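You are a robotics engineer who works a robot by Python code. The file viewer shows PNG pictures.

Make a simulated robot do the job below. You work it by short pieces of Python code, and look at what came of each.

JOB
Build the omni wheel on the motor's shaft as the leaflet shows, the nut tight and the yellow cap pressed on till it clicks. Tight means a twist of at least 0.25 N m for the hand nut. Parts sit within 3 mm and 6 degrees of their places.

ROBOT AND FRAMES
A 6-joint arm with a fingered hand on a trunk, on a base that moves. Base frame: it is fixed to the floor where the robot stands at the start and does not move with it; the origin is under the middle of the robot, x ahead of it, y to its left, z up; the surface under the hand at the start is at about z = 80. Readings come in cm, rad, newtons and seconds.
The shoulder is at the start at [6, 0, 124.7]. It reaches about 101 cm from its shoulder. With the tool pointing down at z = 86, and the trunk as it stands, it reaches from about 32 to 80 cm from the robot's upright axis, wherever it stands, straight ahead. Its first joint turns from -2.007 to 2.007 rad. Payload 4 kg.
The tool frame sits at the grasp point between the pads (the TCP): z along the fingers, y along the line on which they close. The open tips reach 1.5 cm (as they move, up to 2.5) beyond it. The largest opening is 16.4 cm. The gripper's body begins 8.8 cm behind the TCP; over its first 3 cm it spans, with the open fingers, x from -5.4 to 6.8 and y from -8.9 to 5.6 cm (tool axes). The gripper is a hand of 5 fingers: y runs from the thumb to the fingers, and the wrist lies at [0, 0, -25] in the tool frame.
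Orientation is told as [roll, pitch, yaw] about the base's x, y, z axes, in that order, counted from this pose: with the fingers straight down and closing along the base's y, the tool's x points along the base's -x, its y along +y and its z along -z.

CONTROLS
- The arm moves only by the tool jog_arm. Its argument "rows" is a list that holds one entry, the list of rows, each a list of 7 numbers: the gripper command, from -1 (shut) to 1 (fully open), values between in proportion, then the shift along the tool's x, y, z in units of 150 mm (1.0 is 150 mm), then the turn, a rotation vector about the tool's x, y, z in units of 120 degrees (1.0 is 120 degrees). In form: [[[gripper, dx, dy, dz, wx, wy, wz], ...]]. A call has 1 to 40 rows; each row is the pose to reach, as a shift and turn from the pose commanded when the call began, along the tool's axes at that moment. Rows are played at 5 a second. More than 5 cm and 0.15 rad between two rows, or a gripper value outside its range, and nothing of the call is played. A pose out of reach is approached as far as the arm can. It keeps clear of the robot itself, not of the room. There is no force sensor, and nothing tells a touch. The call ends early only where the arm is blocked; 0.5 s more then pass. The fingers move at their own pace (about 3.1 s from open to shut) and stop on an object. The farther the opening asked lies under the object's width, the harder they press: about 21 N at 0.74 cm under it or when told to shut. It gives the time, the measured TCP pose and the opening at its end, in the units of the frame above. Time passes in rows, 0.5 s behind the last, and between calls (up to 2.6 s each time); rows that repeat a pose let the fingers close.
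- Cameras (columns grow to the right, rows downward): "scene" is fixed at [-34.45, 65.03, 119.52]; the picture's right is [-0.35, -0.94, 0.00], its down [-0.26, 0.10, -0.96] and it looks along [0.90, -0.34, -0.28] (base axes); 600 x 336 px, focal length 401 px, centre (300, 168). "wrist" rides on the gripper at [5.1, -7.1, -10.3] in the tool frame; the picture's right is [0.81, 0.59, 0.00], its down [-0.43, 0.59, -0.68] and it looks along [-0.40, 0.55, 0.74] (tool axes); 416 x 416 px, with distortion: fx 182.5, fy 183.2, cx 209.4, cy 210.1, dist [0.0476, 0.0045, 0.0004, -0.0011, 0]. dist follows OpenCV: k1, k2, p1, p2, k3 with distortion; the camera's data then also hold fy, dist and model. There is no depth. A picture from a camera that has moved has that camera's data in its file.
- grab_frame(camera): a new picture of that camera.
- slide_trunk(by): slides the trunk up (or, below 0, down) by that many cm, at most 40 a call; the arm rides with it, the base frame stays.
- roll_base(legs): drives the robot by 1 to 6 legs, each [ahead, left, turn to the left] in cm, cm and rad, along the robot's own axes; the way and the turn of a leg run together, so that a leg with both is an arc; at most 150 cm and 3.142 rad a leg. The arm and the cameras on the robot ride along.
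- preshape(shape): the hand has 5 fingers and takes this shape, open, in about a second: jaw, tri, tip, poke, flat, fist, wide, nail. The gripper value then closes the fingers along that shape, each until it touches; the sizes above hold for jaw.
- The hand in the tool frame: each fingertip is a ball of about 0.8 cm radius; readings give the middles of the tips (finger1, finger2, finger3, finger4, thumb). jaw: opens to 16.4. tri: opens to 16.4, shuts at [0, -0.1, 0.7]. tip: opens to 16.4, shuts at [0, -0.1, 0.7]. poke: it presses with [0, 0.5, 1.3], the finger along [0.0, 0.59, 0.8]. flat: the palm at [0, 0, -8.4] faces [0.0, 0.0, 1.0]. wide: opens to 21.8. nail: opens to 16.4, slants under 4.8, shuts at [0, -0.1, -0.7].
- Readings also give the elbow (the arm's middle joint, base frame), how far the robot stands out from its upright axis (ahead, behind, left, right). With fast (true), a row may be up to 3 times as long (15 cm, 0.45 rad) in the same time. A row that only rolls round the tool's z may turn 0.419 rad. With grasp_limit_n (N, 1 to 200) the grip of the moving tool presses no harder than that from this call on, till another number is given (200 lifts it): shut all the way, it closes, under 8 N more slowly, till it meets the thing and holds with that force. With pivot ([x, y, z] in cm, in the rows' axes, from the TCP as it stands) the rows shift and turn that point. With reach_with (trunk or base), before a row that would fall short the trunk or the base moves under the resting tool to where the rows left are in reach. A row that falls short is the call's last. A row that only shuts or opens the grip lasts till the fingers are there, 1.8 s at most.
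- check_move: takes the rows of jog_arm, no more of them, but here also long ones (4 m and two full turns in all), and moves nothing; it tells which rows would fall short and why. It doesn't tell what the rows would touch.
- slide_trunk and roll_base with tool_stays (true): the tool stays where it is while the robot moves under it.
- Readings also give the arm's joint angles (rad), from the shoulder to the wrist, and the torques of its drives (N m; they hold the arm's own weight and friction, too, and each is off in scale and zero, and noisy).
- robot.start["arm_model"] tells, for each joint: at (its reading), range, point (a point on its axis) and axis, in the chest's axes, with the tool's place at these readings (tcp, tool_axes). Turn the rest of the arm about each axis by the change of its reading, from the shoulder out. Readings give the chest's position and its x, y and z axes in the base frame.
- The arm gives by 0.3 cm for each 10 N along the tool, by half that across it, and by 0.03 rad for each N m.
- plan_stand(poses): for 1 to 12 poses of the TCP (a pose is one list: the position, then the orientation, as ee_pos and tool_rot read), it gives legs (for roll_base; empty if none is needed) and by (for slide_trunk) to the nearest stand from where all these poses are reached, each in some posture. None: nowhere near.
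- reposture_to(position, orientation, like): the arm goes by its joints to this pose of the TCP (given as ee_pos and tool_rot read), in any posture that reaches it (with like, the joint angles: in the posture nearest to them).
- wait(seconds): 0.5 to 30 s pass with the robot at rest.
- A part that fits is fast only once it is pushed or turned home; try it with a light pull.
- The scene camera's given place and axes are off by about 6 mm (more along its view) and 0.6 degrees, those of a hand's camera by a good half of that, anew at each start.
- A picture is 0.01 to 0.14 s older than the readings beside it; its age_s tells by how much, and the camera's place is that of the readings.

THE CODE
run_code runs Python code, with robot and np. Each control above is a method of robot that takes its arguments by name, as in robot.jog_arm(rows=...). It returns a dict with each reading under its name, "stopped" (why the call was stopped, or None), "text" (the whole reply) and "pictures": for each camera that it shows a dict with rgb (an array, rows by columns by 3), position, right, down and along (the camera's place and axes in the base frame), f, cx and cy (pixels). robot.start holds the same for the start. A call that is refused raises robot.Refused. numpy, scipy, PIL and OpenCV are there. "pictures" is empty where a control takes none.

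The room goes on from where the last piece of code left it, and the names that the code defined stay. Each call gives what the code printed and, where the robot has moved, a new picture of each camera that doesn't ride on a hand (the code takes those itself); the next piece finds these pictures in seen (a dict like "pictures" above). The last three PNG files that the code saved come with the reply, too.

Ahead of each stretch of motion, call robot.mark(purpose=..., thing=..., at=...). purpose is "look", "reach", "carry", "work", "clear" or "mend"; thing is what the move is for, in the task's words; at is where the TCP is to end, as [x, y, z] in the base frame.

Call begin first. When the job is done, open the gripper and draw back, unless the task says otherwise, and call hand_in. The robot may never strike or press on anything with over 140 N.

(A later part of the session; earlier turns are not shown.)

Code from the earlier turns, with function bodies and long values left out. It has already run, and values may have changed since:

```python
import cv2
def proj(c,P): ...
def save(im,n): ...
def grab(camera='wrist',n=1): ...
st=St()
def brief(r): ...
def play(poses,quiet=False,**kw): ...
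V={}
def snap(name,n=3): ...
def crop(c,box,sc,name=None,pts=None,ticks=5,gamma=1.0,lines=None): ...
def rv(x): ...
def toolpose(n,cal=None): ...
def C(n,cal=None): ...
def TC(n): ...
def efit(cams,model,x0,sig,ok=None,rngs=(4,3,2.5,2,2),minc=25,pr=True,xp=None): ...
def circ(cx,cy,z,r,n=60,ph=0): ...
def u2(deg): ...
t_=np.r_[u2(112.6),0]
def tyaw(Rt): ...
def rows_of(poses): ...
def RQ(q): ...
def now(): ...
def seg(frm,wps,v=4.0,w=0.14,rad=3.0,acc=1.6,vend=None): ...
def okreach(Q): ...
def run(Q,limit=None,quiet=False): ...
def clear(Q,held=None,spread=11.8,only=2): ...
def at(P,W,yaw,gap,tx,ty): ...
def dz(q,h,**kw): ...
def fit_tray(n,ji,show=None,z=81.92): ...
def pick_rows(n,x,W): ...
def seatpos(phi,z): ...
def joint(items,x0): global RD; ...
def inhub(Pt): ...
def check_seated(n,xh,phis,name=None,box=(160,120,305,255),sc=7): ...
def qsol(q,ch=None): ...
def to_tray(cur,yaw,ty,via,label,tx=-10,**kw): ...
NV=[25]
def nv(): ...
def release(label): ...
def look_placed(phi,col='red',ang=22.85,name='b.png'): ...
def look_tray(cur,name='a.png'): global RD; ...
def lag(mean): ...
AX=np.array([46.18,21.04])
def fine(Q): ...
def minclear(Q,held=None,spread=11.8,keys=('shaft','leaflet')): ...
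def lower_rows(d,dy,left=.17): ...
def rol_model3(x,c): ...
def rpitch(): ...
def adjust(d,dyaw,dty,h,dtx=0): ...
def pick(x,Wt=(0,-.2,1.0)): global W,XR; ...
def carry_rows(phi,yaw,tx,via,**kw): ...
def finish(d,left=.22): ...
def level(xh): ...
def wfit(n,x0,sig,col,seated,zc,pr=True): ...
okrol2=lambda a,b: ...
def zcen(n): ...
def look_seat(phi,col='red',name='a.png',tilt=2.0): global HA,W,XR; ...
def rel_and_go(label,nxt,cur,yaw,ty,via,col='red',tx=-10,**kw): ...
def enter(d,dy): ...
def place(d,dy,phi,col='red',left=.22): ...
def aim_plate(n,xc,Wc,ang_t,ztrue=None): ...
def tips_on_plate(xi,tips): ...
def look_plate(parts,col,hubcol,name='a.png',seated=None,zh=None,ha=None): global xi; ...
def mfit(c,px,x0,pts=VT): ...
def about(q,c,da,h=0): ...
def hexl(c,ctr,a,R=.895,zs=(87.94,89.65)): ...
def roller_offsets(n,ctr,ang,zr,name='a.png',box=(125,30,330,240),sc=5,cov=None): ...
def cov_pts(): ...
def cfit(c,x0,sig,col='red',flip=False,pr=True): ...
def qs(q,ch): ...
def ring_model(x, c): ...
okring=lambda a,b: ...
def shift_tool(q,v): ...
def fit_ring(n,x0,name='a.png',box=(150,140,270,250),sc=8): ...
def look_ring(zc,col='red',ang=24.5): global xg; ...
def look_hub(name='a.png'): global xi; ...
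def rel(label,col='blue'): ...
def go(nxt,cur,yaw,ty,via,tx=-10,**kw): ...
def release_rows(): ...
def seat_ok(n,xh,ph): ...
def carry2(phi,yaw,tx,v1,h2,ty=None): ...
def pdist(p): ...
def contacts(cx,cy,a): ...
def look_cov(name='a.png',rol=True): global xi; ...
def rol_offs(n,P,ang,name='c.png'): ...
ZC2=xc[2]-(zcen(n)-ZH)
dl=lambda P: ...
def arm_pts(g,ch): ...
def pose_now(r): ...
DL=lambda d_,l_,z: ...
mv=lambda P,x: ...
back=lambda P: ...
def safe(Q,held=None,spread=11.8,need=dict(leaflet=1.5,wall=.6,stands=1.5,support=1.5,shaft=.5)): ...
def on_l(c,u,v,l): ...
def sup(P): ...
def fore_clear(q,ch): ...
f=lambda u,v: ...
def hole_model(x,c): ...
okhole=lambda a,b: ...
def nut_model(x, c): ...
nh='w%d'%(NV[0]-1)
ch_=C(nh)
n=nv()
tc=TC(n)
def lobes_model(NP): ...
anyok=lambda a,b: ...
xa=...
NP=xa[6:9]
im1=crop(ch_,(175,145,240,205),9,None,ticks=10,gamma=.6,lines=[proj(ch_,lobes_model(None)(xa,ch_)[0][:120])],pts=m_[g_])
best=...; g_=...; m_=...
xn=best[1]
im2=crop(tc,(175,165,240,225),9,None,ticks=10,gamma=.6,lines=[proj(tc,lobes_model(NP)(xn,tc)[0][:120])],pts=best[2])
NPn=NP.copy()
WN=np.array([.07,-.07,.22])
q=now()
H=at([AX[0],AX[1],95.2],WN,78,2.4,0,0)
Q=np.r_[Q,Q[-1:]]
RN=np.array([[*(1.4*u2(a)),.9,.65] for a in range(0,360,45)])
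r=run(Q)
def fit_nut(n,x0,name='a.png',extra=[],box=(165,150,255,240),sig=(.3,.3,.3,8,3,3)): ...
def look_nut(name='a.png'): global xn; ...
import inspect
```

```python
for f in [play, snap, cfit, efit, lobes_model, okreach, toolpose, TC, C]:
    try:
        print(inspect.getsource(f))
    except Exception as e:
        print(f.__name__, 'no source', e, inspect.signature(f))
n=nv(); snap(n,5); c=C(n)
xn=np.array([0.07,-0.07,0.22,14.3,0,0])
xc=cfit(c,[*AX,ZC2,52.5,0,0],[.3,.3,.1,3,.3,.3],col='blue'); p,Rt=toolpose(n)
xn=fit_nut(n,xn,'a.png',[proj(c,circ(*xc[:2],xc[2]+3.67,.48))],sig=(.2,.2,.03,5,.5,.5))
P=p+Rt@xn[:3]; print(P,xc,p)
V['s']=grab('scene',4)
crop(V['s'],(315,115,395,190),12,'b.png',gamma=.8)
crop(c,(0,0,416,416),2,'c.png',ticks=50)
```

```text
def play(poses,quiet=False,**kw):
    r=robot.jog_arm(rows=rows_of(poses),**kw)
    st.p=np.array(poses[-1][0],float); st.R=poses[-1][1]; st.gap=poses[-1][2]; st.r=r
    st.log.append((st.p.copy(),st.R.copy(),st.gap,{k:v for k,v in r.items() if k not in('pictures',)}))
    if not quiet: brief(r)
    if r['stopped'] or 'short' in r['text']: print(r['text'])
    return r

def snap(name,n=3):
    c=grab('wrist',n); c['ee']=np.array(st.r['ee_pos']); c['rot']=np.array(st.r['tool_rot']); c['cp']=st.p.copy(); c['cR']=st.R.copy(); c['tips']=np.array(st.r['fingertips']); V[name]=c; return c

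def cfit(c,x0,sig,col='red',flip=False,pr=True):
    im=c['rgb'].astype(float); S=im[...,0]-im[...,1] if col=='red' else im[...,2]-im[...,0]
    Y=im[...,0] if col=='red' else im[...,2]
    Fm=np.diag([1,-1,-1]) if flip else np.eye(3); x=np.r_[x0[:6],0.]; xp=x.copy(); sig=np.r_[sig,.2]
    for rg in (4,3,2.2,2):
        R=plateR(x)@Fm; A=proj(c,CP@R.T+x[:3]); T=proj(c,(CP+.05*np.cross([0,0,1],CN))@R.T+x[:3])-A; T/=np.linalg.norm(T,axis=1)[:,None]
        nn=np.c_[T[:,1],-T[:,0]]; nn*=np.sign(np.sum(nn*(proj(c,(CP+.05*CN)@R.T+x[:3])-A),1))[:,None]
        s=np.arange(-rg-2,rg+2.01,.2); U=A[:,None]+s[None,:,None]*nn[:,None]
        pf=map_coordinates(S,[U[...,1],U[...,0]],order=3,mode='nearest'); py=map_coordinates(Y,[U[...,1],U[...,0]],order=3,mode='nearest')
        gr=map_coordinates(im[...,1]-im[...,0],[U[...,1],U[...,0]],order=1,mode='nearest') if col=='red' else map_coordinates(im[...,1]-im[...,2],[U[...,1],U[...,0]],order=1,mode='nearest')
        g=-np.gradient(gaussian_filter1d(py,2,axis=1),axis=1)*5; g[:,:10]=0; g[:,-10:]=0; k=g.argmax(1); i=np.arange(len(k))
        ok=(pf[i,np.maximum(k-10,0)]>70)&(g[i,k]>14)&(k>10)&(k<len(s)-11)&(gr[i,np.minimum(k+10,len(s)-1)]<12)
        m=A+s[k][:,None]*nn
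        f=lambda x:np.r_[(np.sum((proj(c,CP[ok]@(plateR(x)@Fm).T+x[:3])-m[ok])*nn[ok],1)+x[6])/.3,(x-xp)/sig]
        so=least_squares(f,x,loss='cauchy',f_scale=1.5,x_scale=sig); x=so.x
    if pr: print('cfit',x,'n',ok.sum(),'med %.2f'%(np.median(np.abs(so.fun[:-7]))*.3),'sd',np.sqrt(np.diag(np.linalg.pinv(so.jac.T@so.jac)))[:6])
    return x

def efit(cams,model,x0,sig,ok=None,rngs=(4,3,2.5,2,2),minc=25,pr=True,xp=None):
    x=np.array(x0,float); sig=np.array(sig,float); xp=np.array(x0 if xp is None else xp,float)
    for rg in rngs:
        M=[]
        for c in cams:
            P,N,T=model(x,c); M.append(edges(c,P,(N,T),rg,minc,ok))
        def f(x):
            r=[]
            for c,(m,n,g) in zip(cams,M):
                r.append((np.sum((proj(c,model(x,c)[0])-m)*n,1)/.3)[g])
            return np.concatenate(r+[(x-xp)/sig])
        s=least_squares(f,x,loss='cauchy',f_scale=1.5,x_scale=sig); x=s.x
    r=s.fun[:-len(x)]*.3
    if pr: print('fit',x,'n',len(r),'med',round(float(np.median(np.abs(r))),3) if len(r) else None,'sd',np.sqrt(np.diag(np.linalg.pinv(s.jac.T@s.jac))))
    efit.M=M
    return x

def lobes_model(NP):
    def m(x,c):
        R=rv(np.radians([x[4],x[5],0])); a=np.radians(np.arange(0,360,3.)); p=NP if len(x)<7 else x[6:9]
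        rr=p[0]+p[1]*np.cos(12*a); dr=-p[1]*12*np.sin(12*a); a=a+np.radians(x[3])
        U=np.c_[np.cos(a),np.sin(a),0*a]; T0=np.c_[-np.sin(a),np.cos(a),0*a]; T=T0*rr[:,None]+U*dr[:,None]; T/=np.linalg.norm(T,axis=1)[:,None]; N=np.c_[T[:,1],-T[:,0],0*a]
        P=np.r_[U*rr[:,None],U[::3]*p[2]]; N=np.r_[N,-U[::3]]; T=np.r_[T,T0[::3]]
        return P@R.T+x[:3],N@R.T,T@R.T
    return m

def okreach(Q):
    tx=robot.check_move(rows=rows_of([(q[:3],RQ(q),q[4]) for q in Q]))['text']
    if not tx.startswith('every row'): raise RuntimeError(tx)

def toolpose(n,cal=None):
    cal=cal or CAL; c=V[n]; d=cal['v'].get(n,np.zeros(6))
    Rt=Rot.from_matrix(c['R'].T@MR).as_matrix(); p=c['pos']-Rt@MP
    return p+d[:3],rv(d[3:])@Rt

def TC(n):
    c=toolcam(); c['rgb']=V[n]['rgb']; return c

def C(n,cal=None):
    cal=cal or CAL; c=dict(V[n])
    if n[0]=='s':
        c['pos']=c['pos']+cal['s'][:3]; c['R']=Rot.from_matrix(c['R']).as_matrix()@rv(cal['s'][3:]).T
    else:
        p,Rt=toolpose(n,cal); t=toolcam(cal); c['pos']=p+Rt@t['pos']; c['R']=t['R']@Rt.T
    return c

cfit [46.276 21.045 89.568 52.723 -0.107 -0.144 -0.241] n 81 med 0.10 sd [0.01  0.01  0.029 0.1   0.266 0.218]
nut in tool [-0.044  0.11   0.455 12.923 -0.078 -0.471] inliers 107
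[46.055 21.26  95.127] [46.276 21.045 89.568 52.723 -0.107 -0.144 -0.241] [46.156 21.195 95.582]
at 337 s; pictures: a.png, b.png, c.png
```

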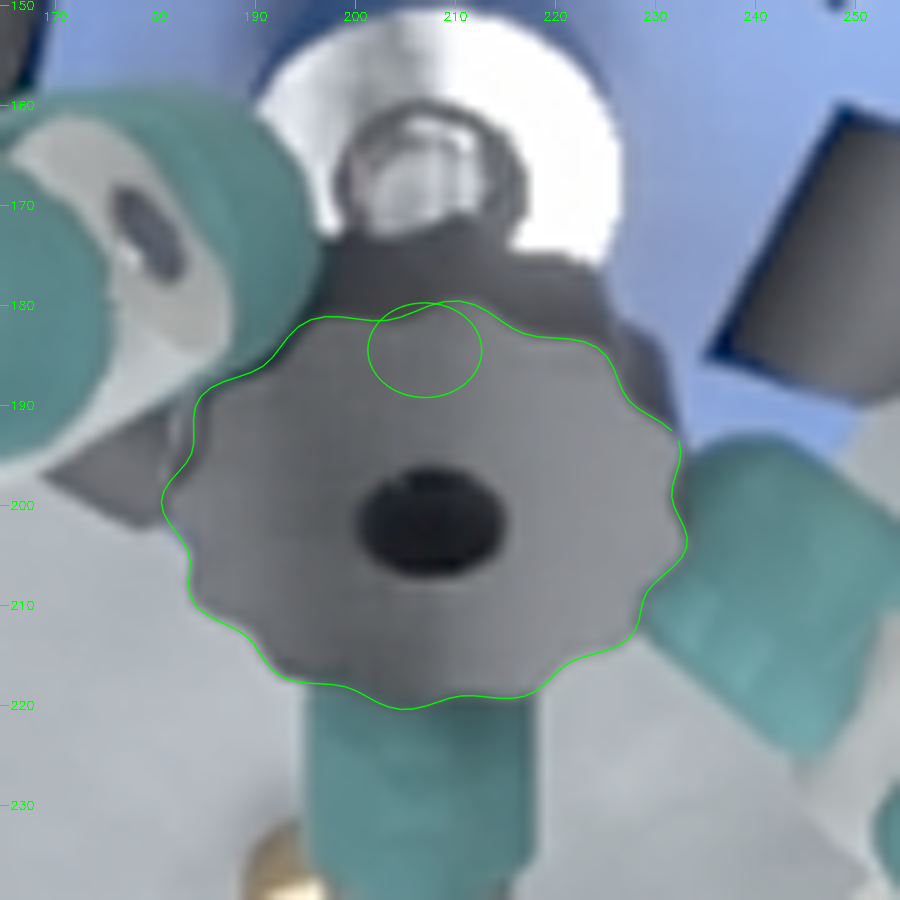

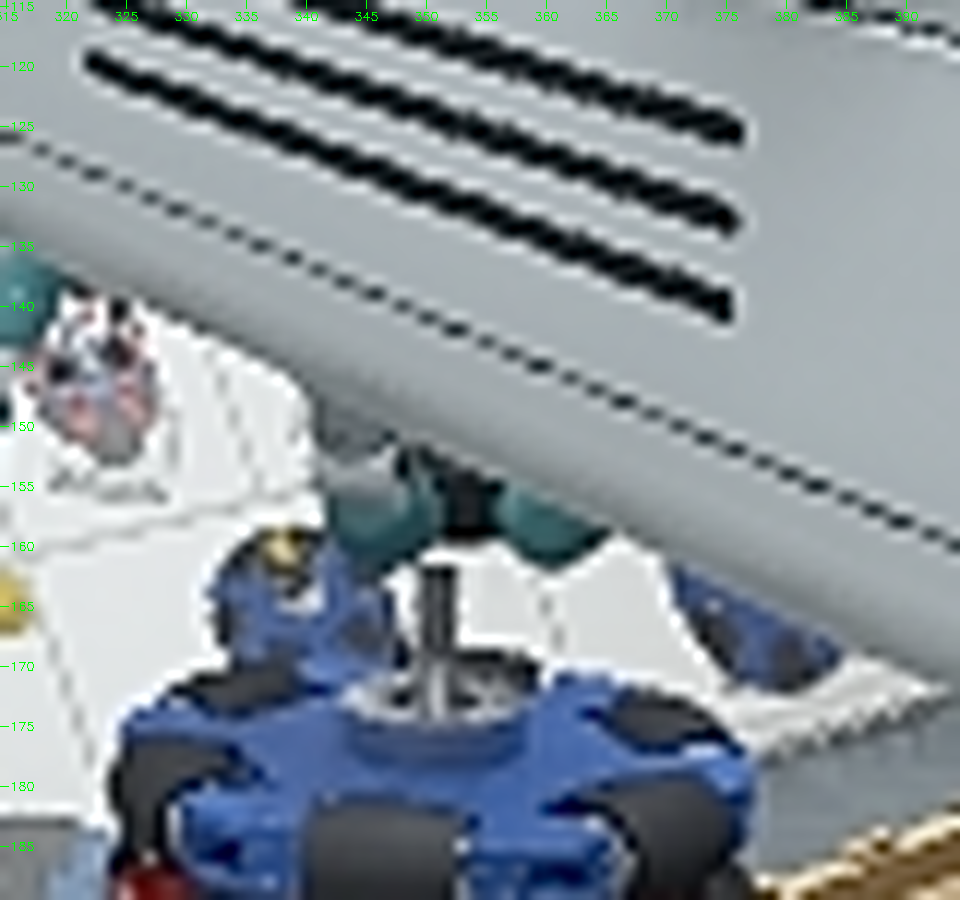

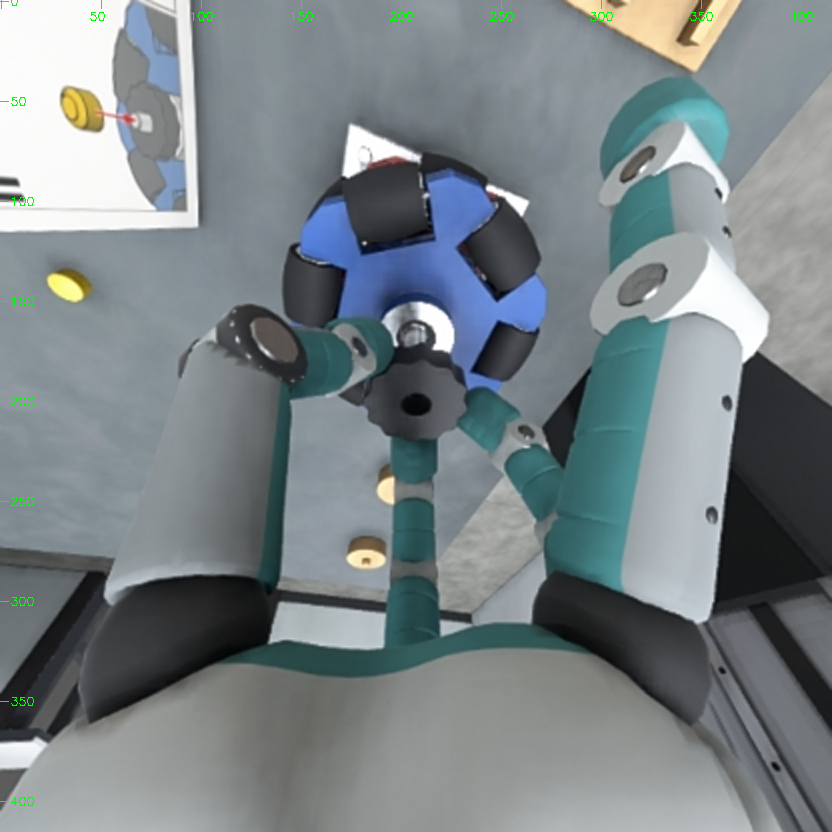

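```python
tips=np.array(st.r['fingertips']); print(tips); p,Rt=toolpose(n)
print('tips in tool (meas pose)'); 
ee=np.array(st.r['ee_pos']); print(ee, st.r['tool_rot'])
print((tips-ee)@Rt)
cs=C('s')
L=[]
for t in tips:
    u=proj(cs,t[None])[0]; d=np.linalg.norm(t-cs['pos']); rr=.8*401/d
    a=np.linspace(0,2*np.pi,40); L.append(u+rr*np.c_[np.cos(a),np.sin(a)])
L.append(proj(cs,np.array([[*xc[:2],90.5],[*xc[:2],93.2]])))
Pn=p+Rt@np.array([.07,-.07,.22]); print(Pn)
L.append(proj(cs,circ(Pn[0],Pn[1],Pn[2]-1.1,2.0)))
crop(cs,(330,140,375,180),22,'b.png',gamma=.8,lines=L)
crop(cs,(330,140,375,180),22,'a.png',gamma=.7)
print(NPn)
```

```text
[[ 8.9  -2.92  0.55]
 [ 1.43  1.95  0.72]
 [-1.41  1.93  0.6 ]
 [-8.86 -2.89  0.55]
 [ 0.03 -2.54  0.56]]
tips in tool (meas pose)
[46.02 21.39 95.63] [0.005, 0.003, 1.355]
[[31.201 30.661 95.37 ]
 [27.996 38.983 95.24 ]
 [28.607 41.755 95.379]
 [34.874 48.037 95.487]
 [32.678 39.415 95.418]]
[46.209 21.111 95.362]
[1.98  0.077 0.549]
at 337 s; pictures: b.png, a.png
```

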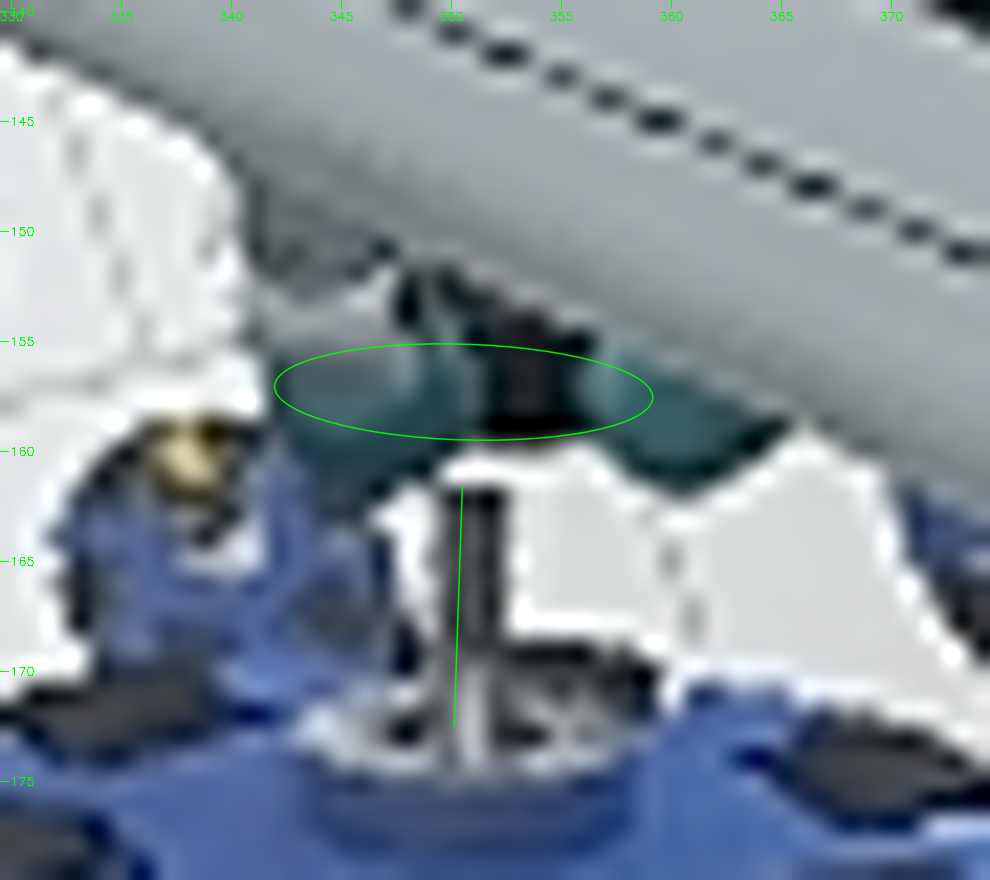

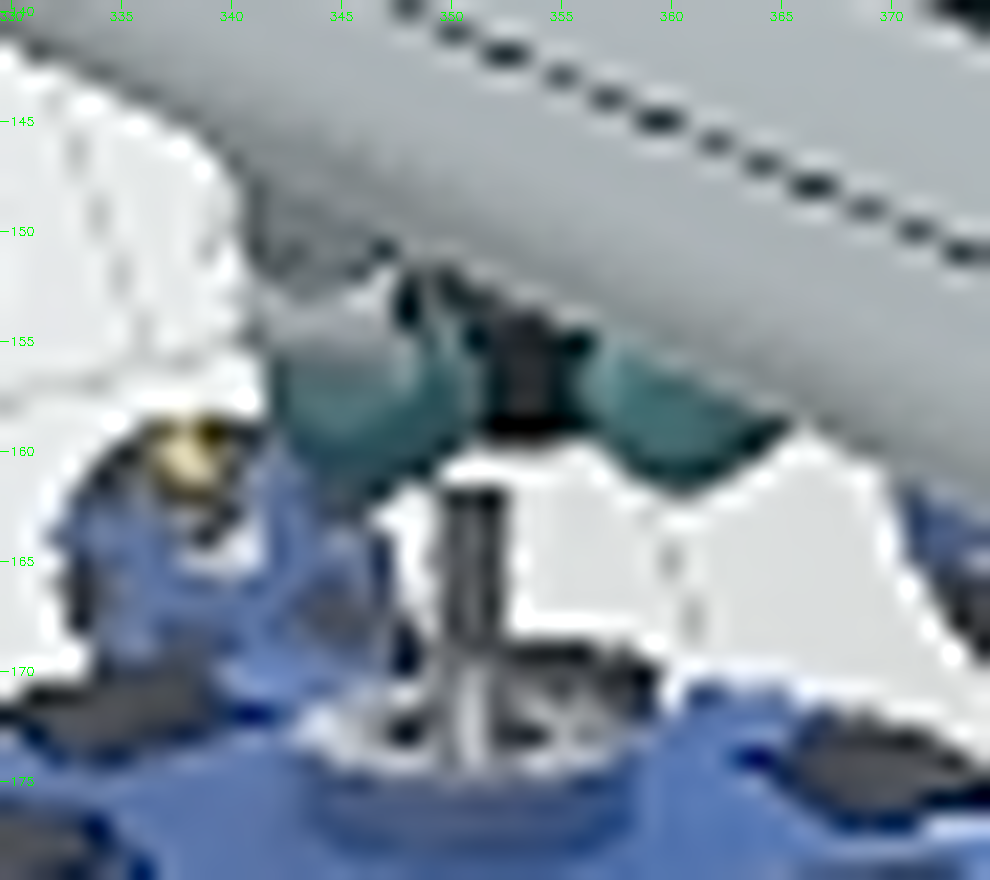

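```python
L=[]
for t in tips[[1,2,4]]:
    t=p+Rt@t
    u=proj(cs,t[None])[0]; d=(t-cs['pos'])@np.array([.9,-.34,-.28]); rr=.8*401/d
    a=np.linspace(0,2*np.pi,40); L.append(u+rr*np.c_[np.cos(a),np.sin(a)]); print(t,u)
L.append(proj(cs,np.array([[*xc[:2],90.5],[*xc[:2],93.2]])))
L.append(proj(cs,circ(Pn[0],Pn[1],Pn[2]-1.1,2.0)))
crop(cs,(330,140,375,180),22,'b.png',gamma=.8,lines=L)
```

```text
[43.946 20.201 94.878] [358.812 156.66 ]
[44.559 22.975 94.989] [346.795 156.688]
[48.631 20.635 95.007] [347.672 151.669]
at 337 s; pictures: b.png
```

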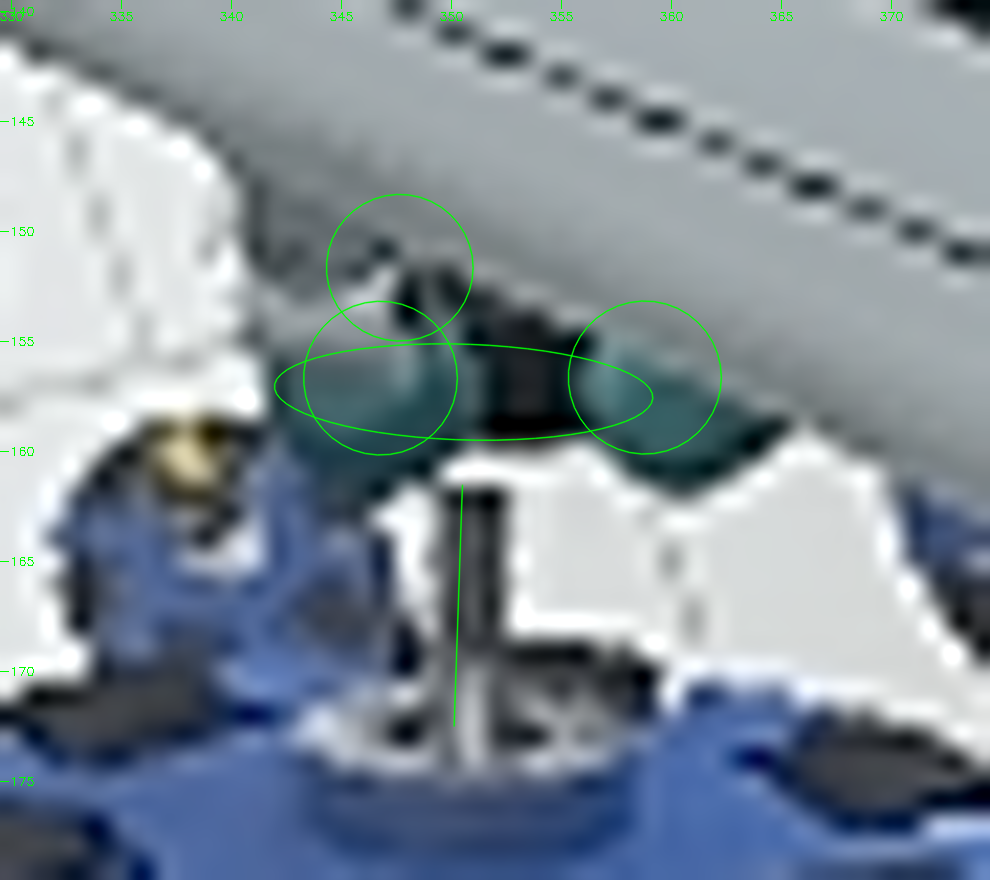

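```python
q0=now(); brief(st.r)
q1=q0.copy(); q1[:2]+=xc[:2]-Pn[:2]
robot.mark(purpose='carry',thing='hand nut',at=[float(q1[0]),float(q1[1]),float(q0[2]-1.35)])
Q=[dz(q1,-.35),dz(q1,-.75),dz(q1,-1.1),dz(q1,-1.35)]
run(Q)
WN=np.array([.05,-.07,.22])
def look2(name='a.png',sc=True):
    global xn,xc
    n=nv(); snap(n,5); c=C(n)
    xc=cfit(c,[*AX,ZC2,xc[3],0,0],[.3,.3,.1,3,.3,.3],col='blue'); p,Rt=toolpose(n)
    xn=fit_nut(n,xn,name,[proj(c,circ(*xc[:2],xc[2]+3.67,.48))],sig=(.2,.2,.1,5,.5,.5))
    print('hole px',proj(TC(n),xn[None,:3]),'TCP over cover %.2f'%(p[2]-xc[2]),'axis in tool',(Rt.T@(np.r_[xc[:2],p[2]]-p))[:2],'tips',np.array(st.r['fingertips'])[[1,2,4]].ravel())
    if sc:
        V['s']=grab('scene',4); crop(V['s'],(325,140,380,190),18,'b.png',gamma=.7)
    return n
look2()
```

```text
t 337.3 stop None pos [46.02, 21.39, 95.63] err [-0.186  0.117  0.21 ] rot [0.005, 0.003, 1.355] drot [-0.002  0.006 -0.006] gap 3.42 q [-0.042, 0.302, 0.0, 2.471, -0.005, 0.372, -2.882] tq [-0.22, -12.97, 0.22, -6.24, -0.18, -0.04, 0.0]
t 338.4 stop None pos [46.28, 21.02, 94.73] err [ 0.007 -0.187  0.66 ] rot [0.001, 0.003, 1.356] drot [-0.003  0.002 -0.005] gap 3.49 q [-0.038, 0.337, 0.0, 2.463, -0.009, 0.344, -2.88] tq [-0.14, -9.46, 0.22, -3.93, 0.03, -0.16, -0.05]
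cfit [46.134 21.01  89.573 52.68  -0.042 -0.075 -0.293] n 74 med 0.11 sd [0.012 0.011 0.034 0.112 0.279 0.225]
nut in tool [-0.031  0.067  0.262 13.122 -4.484 -2.672] inliers 107
hole px [[207.028 203.211]] TCP over cover 5.05 axis in tool [ 0.035 -0.002] tips [ 1.43  1.95  0.72 -1.3   1.97  0.63 -0.05 -2.57  0.58]
at 338 s; pictures: scene, a.png, b.png
```

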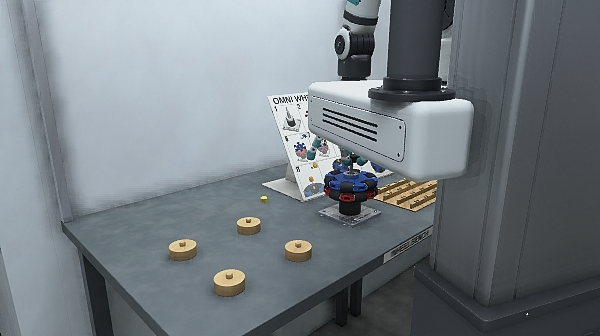

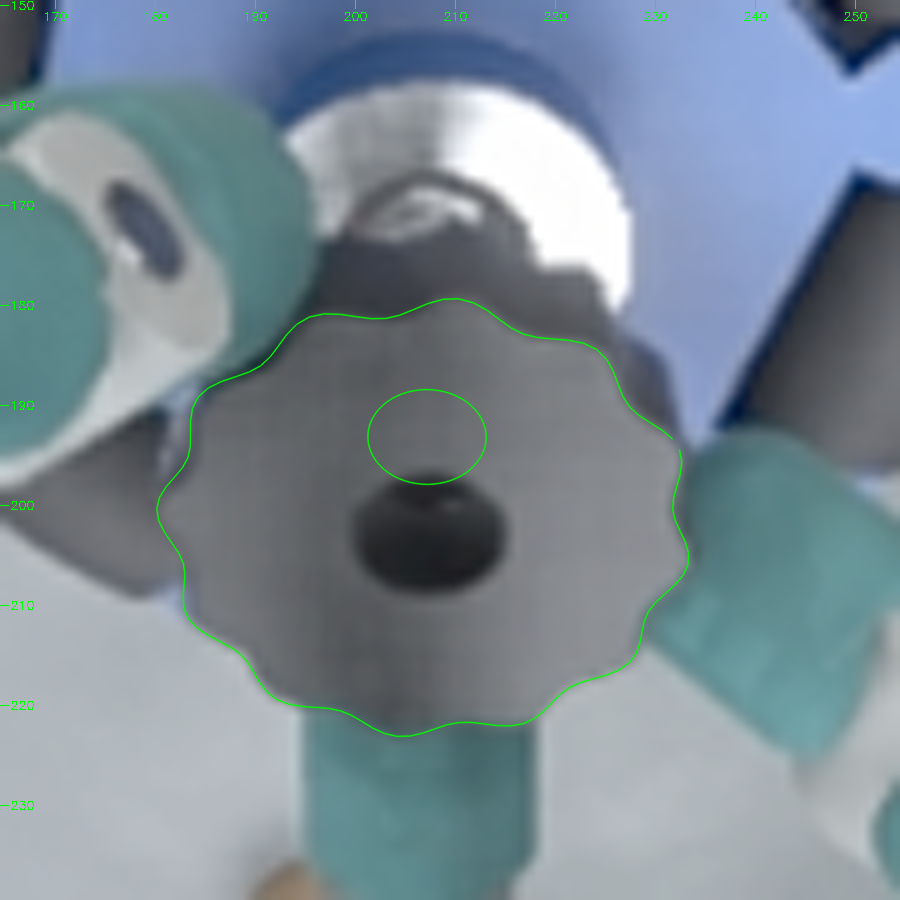

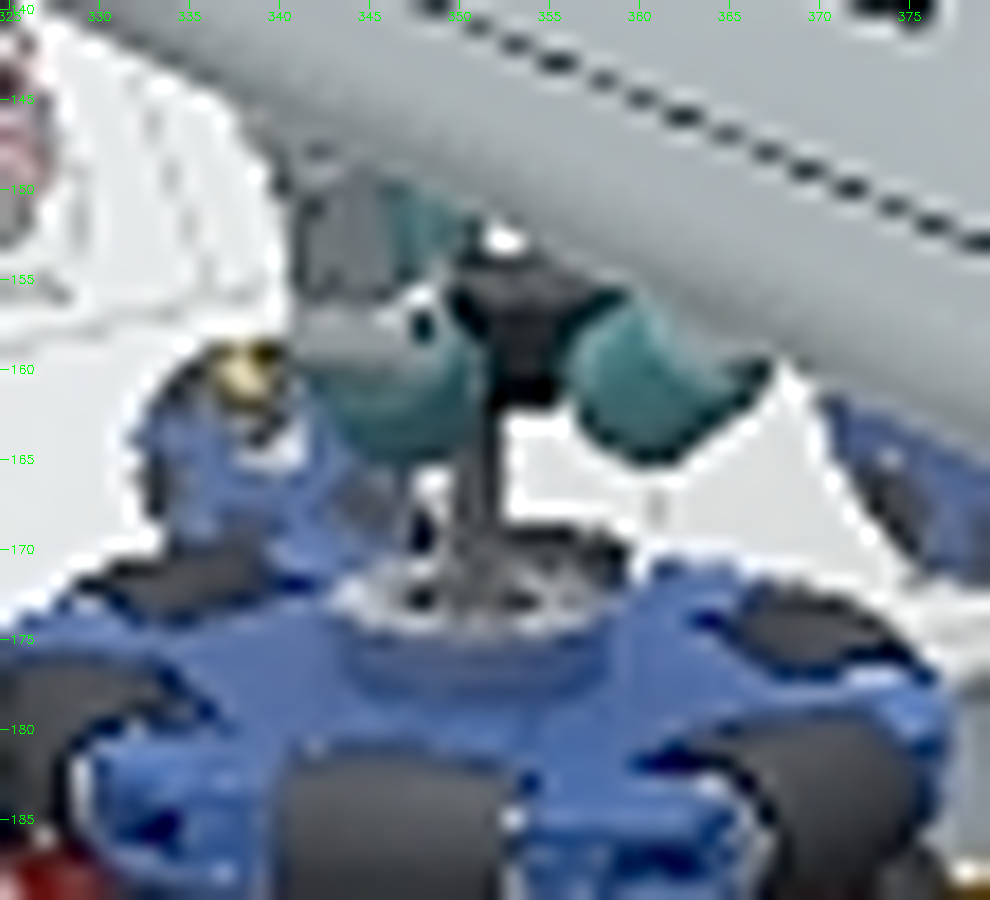

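```python
ks=[k for k in V if k[0]!='s']; print(ks[-30:])
ims=[]
for k in ks[-14:]:
    c=C(k); u=proj(c,np.array([[*AX,92.5]]))[0]; d=np.linalg.norm(c['pos']-np.r_[AX,92.5]); print(k,u,d,V[k]['ee'])
```

```text
['w124', 'w125', 'w126', 'w127', 'w128', 'w129', 'w130', 'w131', 'w132', 'w133', 'w134', 'w135', 'w136', 'w137', 'w138', 'w139', 'w140', 'w141', 'w142', 'w143', 'w144', 'w145', 'w146', 'w147', 'w148', 'w149', 'w150', 'w151', 'w152', 'w153']
w140 [-8.111e+22 -2.082e+22] 40.35993204510444 [74.64 53.63 84.47]
w141 [-8.111e+22 -2.082e+22] 40.35993204510444 [74.64 53.63 84.47]
w142 [-7.200e+22 -1.465e+22] 39.64019677721768 [74.3  53.14 81.7 ]
w143 [207.311 180.396] 16.31017432193435 [46.26 21.02 95.58]
w144 [207.148 203.495] 13.80829181837567 [46.2  20.99 92.45]
w145 [206.864 213.718] 13.122170532717492 [45.97 21.05 91.36]
w146 [207.17  211.977] 13.309955570087752 [46.04 21.05 91.7 ]
w147 [-1.367e+22 -9.819e+21] 31.240885400842718 [80.26 36.7  84.85]
w148 [-1.367e+22 -9.819e+21] 31.240885400842718 [80.26 36.7  84.85]
w149 [-4.879e+21 -5.282e+21] 29.774253568617926 [80.23 36.61 81.6 ]
w150 [-4.879e+21 -5.282e+21] 29.774253568617926 [80.23 36.61 81.6 ]
w151 [207.861 180.278] 16.195125856856453 [46.02 21.39 95.63]
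w152 [207.861 180.278] 16.195125856856453 [46.02 21.39 95.63]
w153 [206.588 187.81 ] 15.472848748183493 [46.28 21.02 94.73]
at 338 s; pictures: none, as the robot has not moved
```

```python
c=C('w145'); 
ax145=cfit(c,[*AX,ZC2,52.5,0,0],[.3,.3,.1,3,.3,.3],col='blue')
a=crop(c,(180,180,236,245),14,None,gamma=1,ticks=10)
b=crop(c,(180,180,236,245),14,None,gamma=1,ticks=10,lines=[proj(c,circ(*ax145[:2],ax145[2]+h,.4)) for h in (3.67,2.67,1.67)])
save(np.hstack([a,b]),'a.png')
# leaflet views
for k in ('w147','w149'):
    pass
crop(C('w147'),(0,0,416,416),2,'b.png',ticks=50)
crop(C('w153'),(0,10,110,120),8,'c.png',ticks=50)
```

```text
cfit [46.153 21.043 89.702 52.389 -0.126 -0.118 -0.265] n 80 med 0.13 sd [0.013 0.006 0.021 0.098 0.181 0.203]
at 338 s; pictures: a.png, b.png, c.png
```

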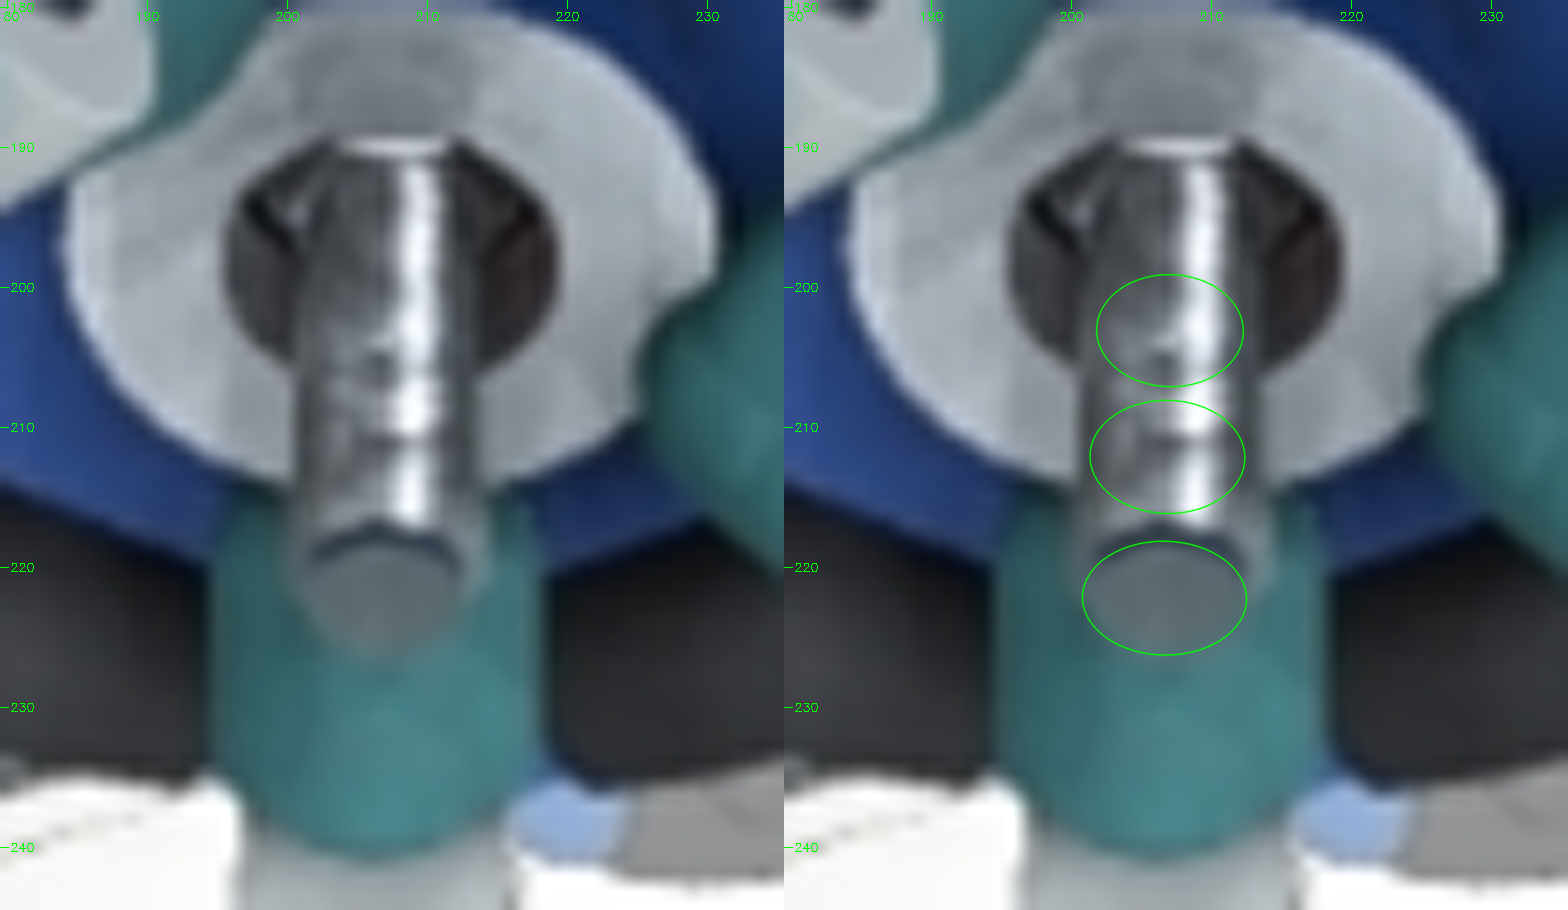

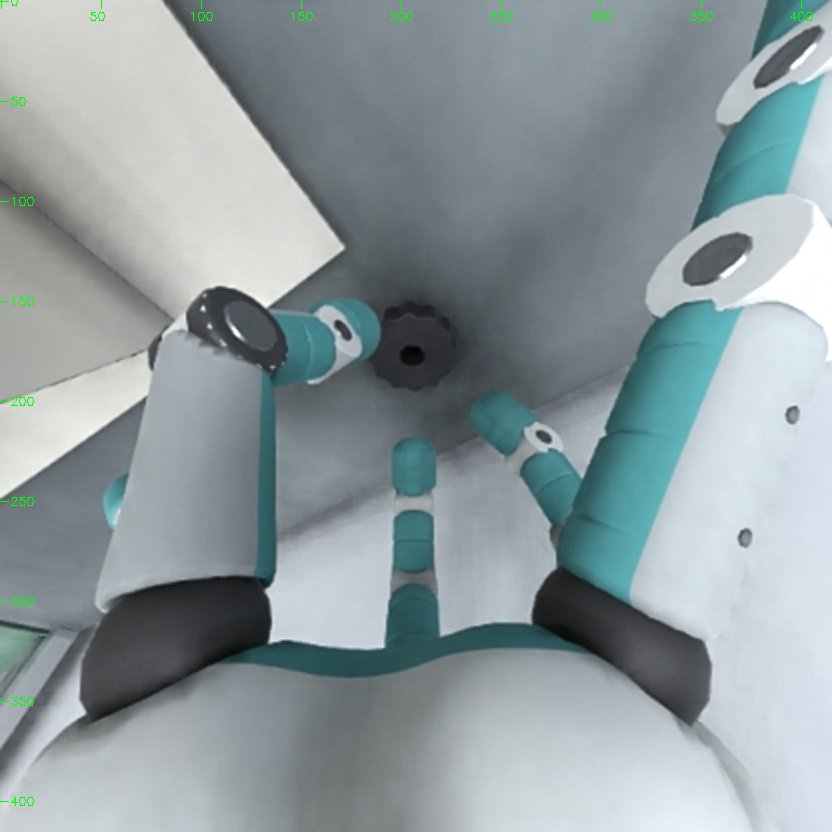

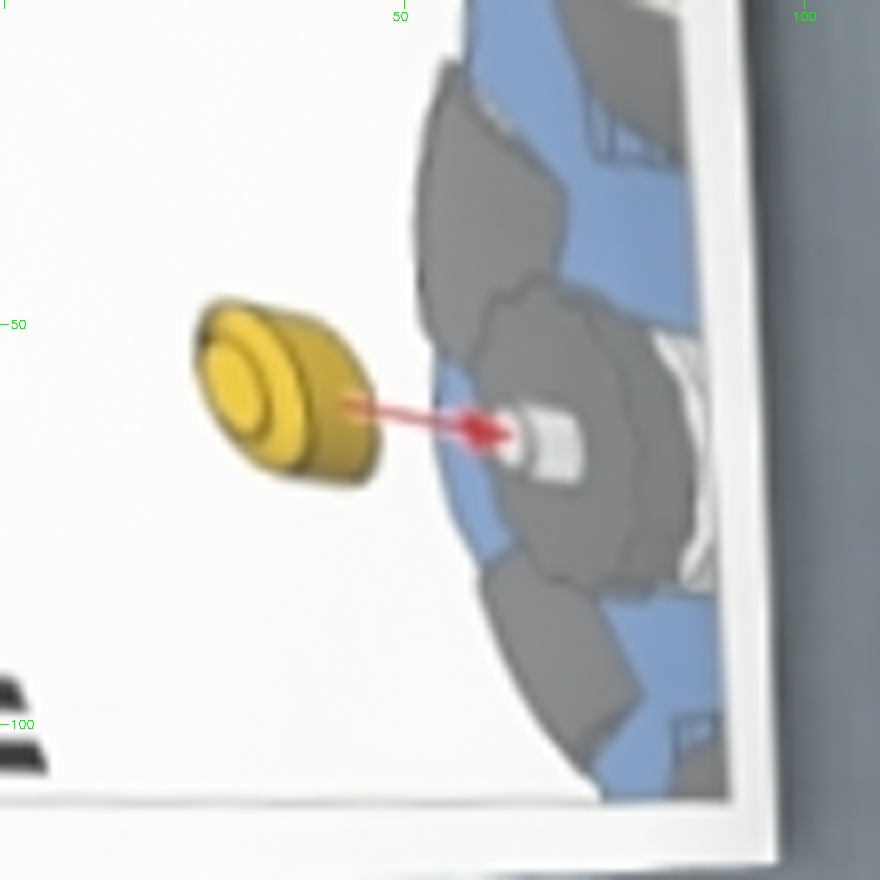

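```python
snap('wh',14)
def enh(c,box,sc,lo,hi):
    im=c['rgb'][box[1]:box[3],box[0]:box[2]].astype(float).mean(2)
    im=np.clip((cv2.resize(im,None,fx=sc,fy=sc,interpolation=cv2.INTER_CUBIC)-lo)/(hi-lo),0,1)
    return np.dstack([(255*im).astype(np.uint8)]*3).copy()
box=(196,192,219,213); sc=30
def draw(im,Ls,box,sc,col=(0,255,0)):
    for L in Ls: cv2.polylines(im,[np.int32(np.round(((np.array(L)-box[:2]+.5)*sc-.5)*16))],False,col,1,cv2.LINE_AA,4)
    return im
a=enh(V['w152'],box,sc,0,35); b=enh(V['wh'],box,sc,0,35); c=C('wh')
b2=draw(b.copy(),[proj(c,circ(*xc[:2],xc[2]+3.67,.38))],box,sc)
save(np.hstack([a,b2]),'a.png')
print(V['wh']['rgb'][194:211,199:216].mean(2).round().astype(int))
```

```text
[[51 50 51 51 52 55 56 57 60 60 60 64 67 67 69 71 74]
 [51 51 52 53 53 56 57 59 61 61 61 64 66 69 72 74 76]
 [49 51 51 53 54 55 55 57 58 58 59 63 66 72 74 76 77]
 [48 49 51 54 55 50 42 36 32 30 37 48 61 72 75 76 76]
 [48 50 51 48 38 23 16 14 13 14 16 20 31 53 72 80 77]
 [49 51 48 36 24 16 13 12 12 12 14 15 20 32 50 72 79]
 [48 43 33 25 22 19 16 12 11 14 24 29 24 26 30 46 73]
 [48 34 25 21 19 18 17 16 16 16 18 20 21 21 23 29 56]
 [47 32 21 17 16 15 14 14 14 13 14 16 17 17 19 23 46]
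 [47 30 18 14 13 12 12 10 11 11 11 12 13 14 15 18 41]
 [48 30 16 12 11 10 10  9  9  9 10 11 11 12 12 18 45]
 [50 35 16 10 11 10  9  9  9  9  9 10 10 11 10 19 52]
 [51 44 23 11 10 10 10  9  9  9  9  9 10  9 12 34 71]
 [49 49 38 22 12 10 10  9  9  9  9  8  8 13 33 60 79]
 [48 49 47 42 28 18 13 12 11 11 12 14 25 42 65 79 81]
 [45 46 46 47 46 40 36 32 31 34 38 44 59 73 79 79 80]
 [45 44 44 45 46 49 51 53 56 59 61 65 69 73 76 77 81]]
at 338 s; pictures: a.png
```

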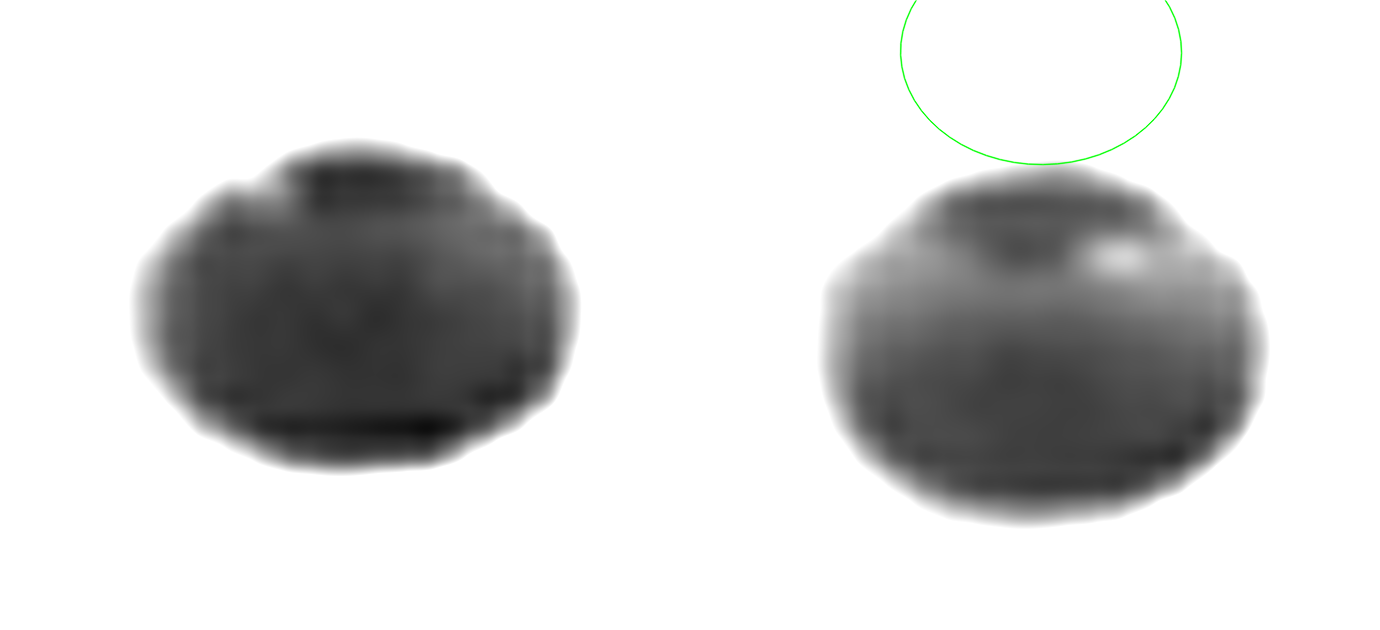

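```python
def nut_full(x,c):
    # x: pos(3), ang, tx, ty, h
    P,N,T=lobes_model(NPn)(x[:6],c); R=rv(np.radians([x[4],x[5],0]))
    U=(P[:120]-x[:3]); ang=np.degrees(np.arctan2(U[:,1],U[:,0]))%360
    a=(np.arange(0,360,3.)+13)%360; sel=(a>302)&(a<355)
    return np.r_[P,P[:120][sel]+R[:,2]*x[6]],np.r_[N,N[:120][sel]],np.r_[T,T[:120][sel]]
out=[]
for k,x0 in (('w150',[0.0,0.0,.4,13,0,0,1.1]),('w152',[0.0,0.0,.4,13,0,0,1.1]),('wh',[-.03,.07,.26,13,-4.5,-2.7,1.1])):
    tc=TC(k); x=efit([tc],nut_full,x0,[.5,.5,.5,5,3,3,.3],anyok,minc=5,rngs=(2.5,2,1.6,1.6))
    pp=proj(tc,nut_full(x,tc)[0])
    out.append(crop(tc,(175,162,240,228),9,None,ticks=10,gamma=.6,lines=[pp[:120],pp[120:160]],pts=pp[160:]))
    p,Rt=toolpose(k); Rn=rv(np.radians([x[4],x[5],0])); B=p+Rt@(x[:3]+Rn[:,2]*x[6]); print(k,'bottom centre',B,'tcp',p, V[k]['tips'][[1,2,4]].ravel())
save(np.hstack(out),'a.png')
c=C('wh'); xc=cfit(c,[*AX,ZC2,52.5,0,0],[.3,.3,.1,3,.3,.3],col='blue')
ray=B-c['pos']
for h in (3.67,3.5):
    Bh=c['pos']+ray*(xc[2]+h-c['pos'][2])/ray[2]; print(h,Bh,'axis - nut, in tool',Rt.T@np.r_[xc[:2]-Bh[:2],0],'nut bottom in tool',Rt.T@(Bh-p))
```

```text
fit [ 0.073 -0.039  0.232 13.554  0.125  0.958  1.05 ] n 172 med 0.176 sd [0.016 0.022 0.031 0.349 0.333 0.327 0.02 ]
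w150 bottom centre [80.251 36.636 80.38 ] tcp [80.34  36.589 81.662] [ 1.46  2.07  0.66 -1.41  1.93  0.6   0.   -2.63  0.63]
fit [-0.135  0.276  0.669 14.197 -0.121 -2.635  1.244] n 176 med 0.236 sd [0.018 0.03  0.042 0.349 0.381 0.385 0.027]
w152 bottom centre [45.911 21.437 93.671] tcp [46.156 21.195 95.582] [ 1.43  1.95  0.72 -1.41  1.93  0.6   0.03 -2.54  0.56]
fit [-0.082  0.176  0.39  14.027 -4.267 -4.324  1.262] n 176 med 0.195 sd [0.015 0.024 0.033 0.324 0.359 0.394 0.03 ]
wh bottom centre [45.909 21.268 92.98 ] tcp [46.139 21.045 94.625] [ 1.43  1.95  0.72 -1.3   1.97  0.63 -0.05 -2.57  0.58]
cfit [46.133 21.011 89.573 52.688 -0.036 -0.098 -0.295] n 74 med 0.11 sd [0.012 0.011 0.034 0.112 0.278 0.228]
3.67 [46.043 21.114 93.243] axis - nut, in tool [ 0.082 -0.109  0.   ] nut bottom in tool [-0.053  0.106  1.382]
3.5 [45.957 21.214 93.073] axis - nut, in tool [ 0.161 -0.215  0.   ] nut bottom in tool [-0.133  0.211  1.551]
at 338 s; pictures: a.png
```

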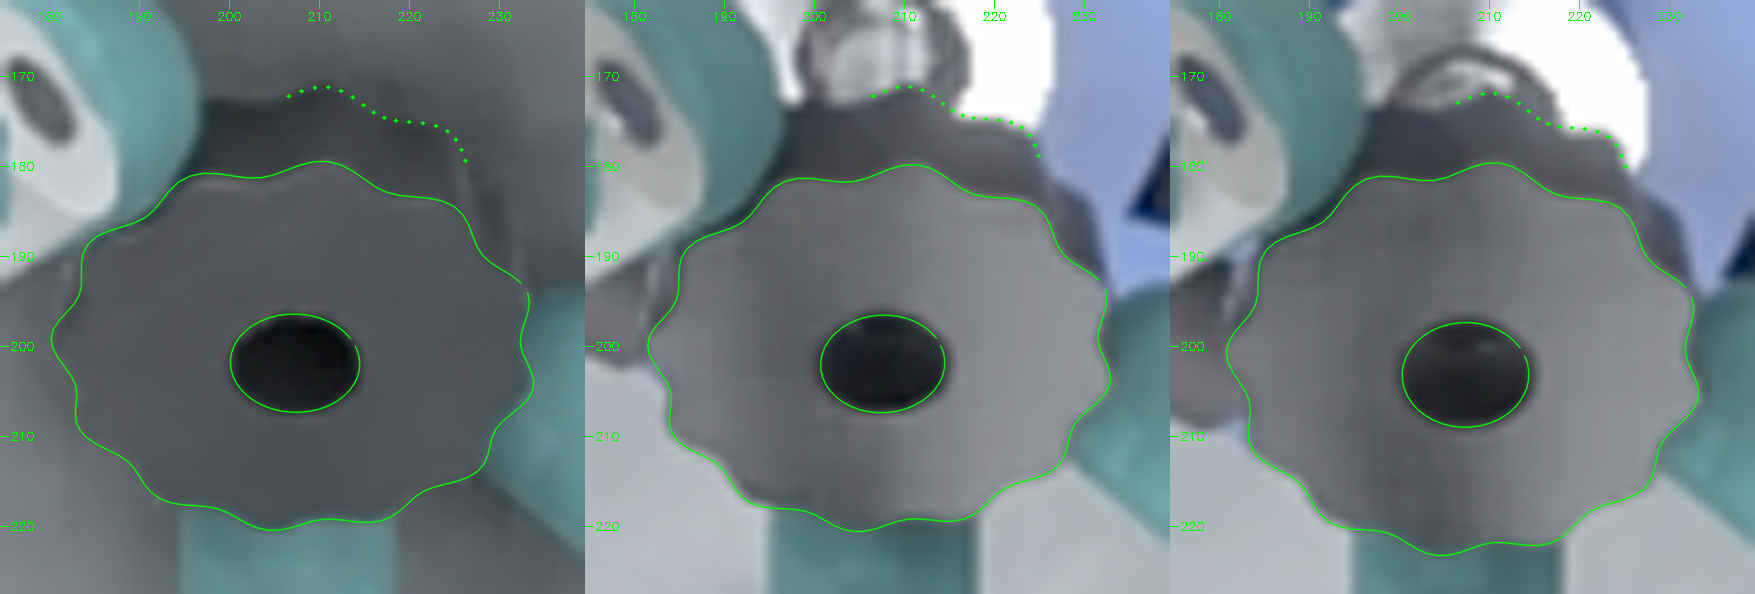

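```python
q0=now(); ctr=q0[:2]+(RQ(q0)@np.array([.02,-.02,0]))[:2]
robot.mark(purpose='work',thing='hand nut',at=[float(q0[0]),float(q0[1]),float(q0[2]+.2)])
Q=[about(q0,ctr,-a,h) for a,h in ((10,.15),(28,.22),(48,.22),(68,.22),(82,.22),(90,.22))]
def run2(Q,limit=None,quiet=False):
    r=play([(q[:3],RQ(q),q[4]) for q in Q],quiet=quiet,**({} if limit is None else dict(grasp_limit_n=limit))); st.yaw=Q[-1][3];st.tx=Q[-1][5];st.ty=Q[-1][6]; return r
print(np.round(rows_of([(q[:3],RQ(q),q[4]) for q in Q]),3))
run(Q)
look2()
```

```text
[[[-0.707 -0.    -0.    -0.01   0.     0.     0.083]
  [-0.707 -0.    -0.001 -0.015  0.     0.     0.233]
  [-0.707 -0.001 -0.001 -0.015  0.     0.     0.4  ]
  [-0.707 -0.    -0.002 -0.015  0.     0.     0.567]
  [-0.707 -0.    -0.002 -0.015  0.     0.     0.683]
  [-0.707  0.    -0.003 -0.015  0.     0.     0.75 ]]]
t 340.0 stop None pos [46.32, 21.18, 94.52] err [ 0.008 -0.018  0.23 ] rot [-0.006, -0.002, -0.21] drot [-0.006 -0.001 -0.001] gap 3.49 q [-0.04, 0.34, 0.0, 2.463, -0.019, 0.339, -1.302] tq [0.41, -13.2, 0.14, -6.05, -0.18, 0.02, -0.05]
cfit [46.175 21.007 89.618 52.284 -0.227 -0.068 -0.172] n 93 med 0.17 sd [0.01  0.011 0.03  0.091 0.237 0.24 ]
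nut in tool [ 0.089 -0.064  0.132 13.128 -2.33  -0.945] inliers 118
hole px [[207.255 202.559]] TCP over cover 4.94 axis in tool [ 0.11  -0.138] tips [ 1.43  1.95  0.72 -1.47  1.93  0.56 -0.05 -2.57  0.58]
at 340 s; pictures: scene, a.png, b.png
```

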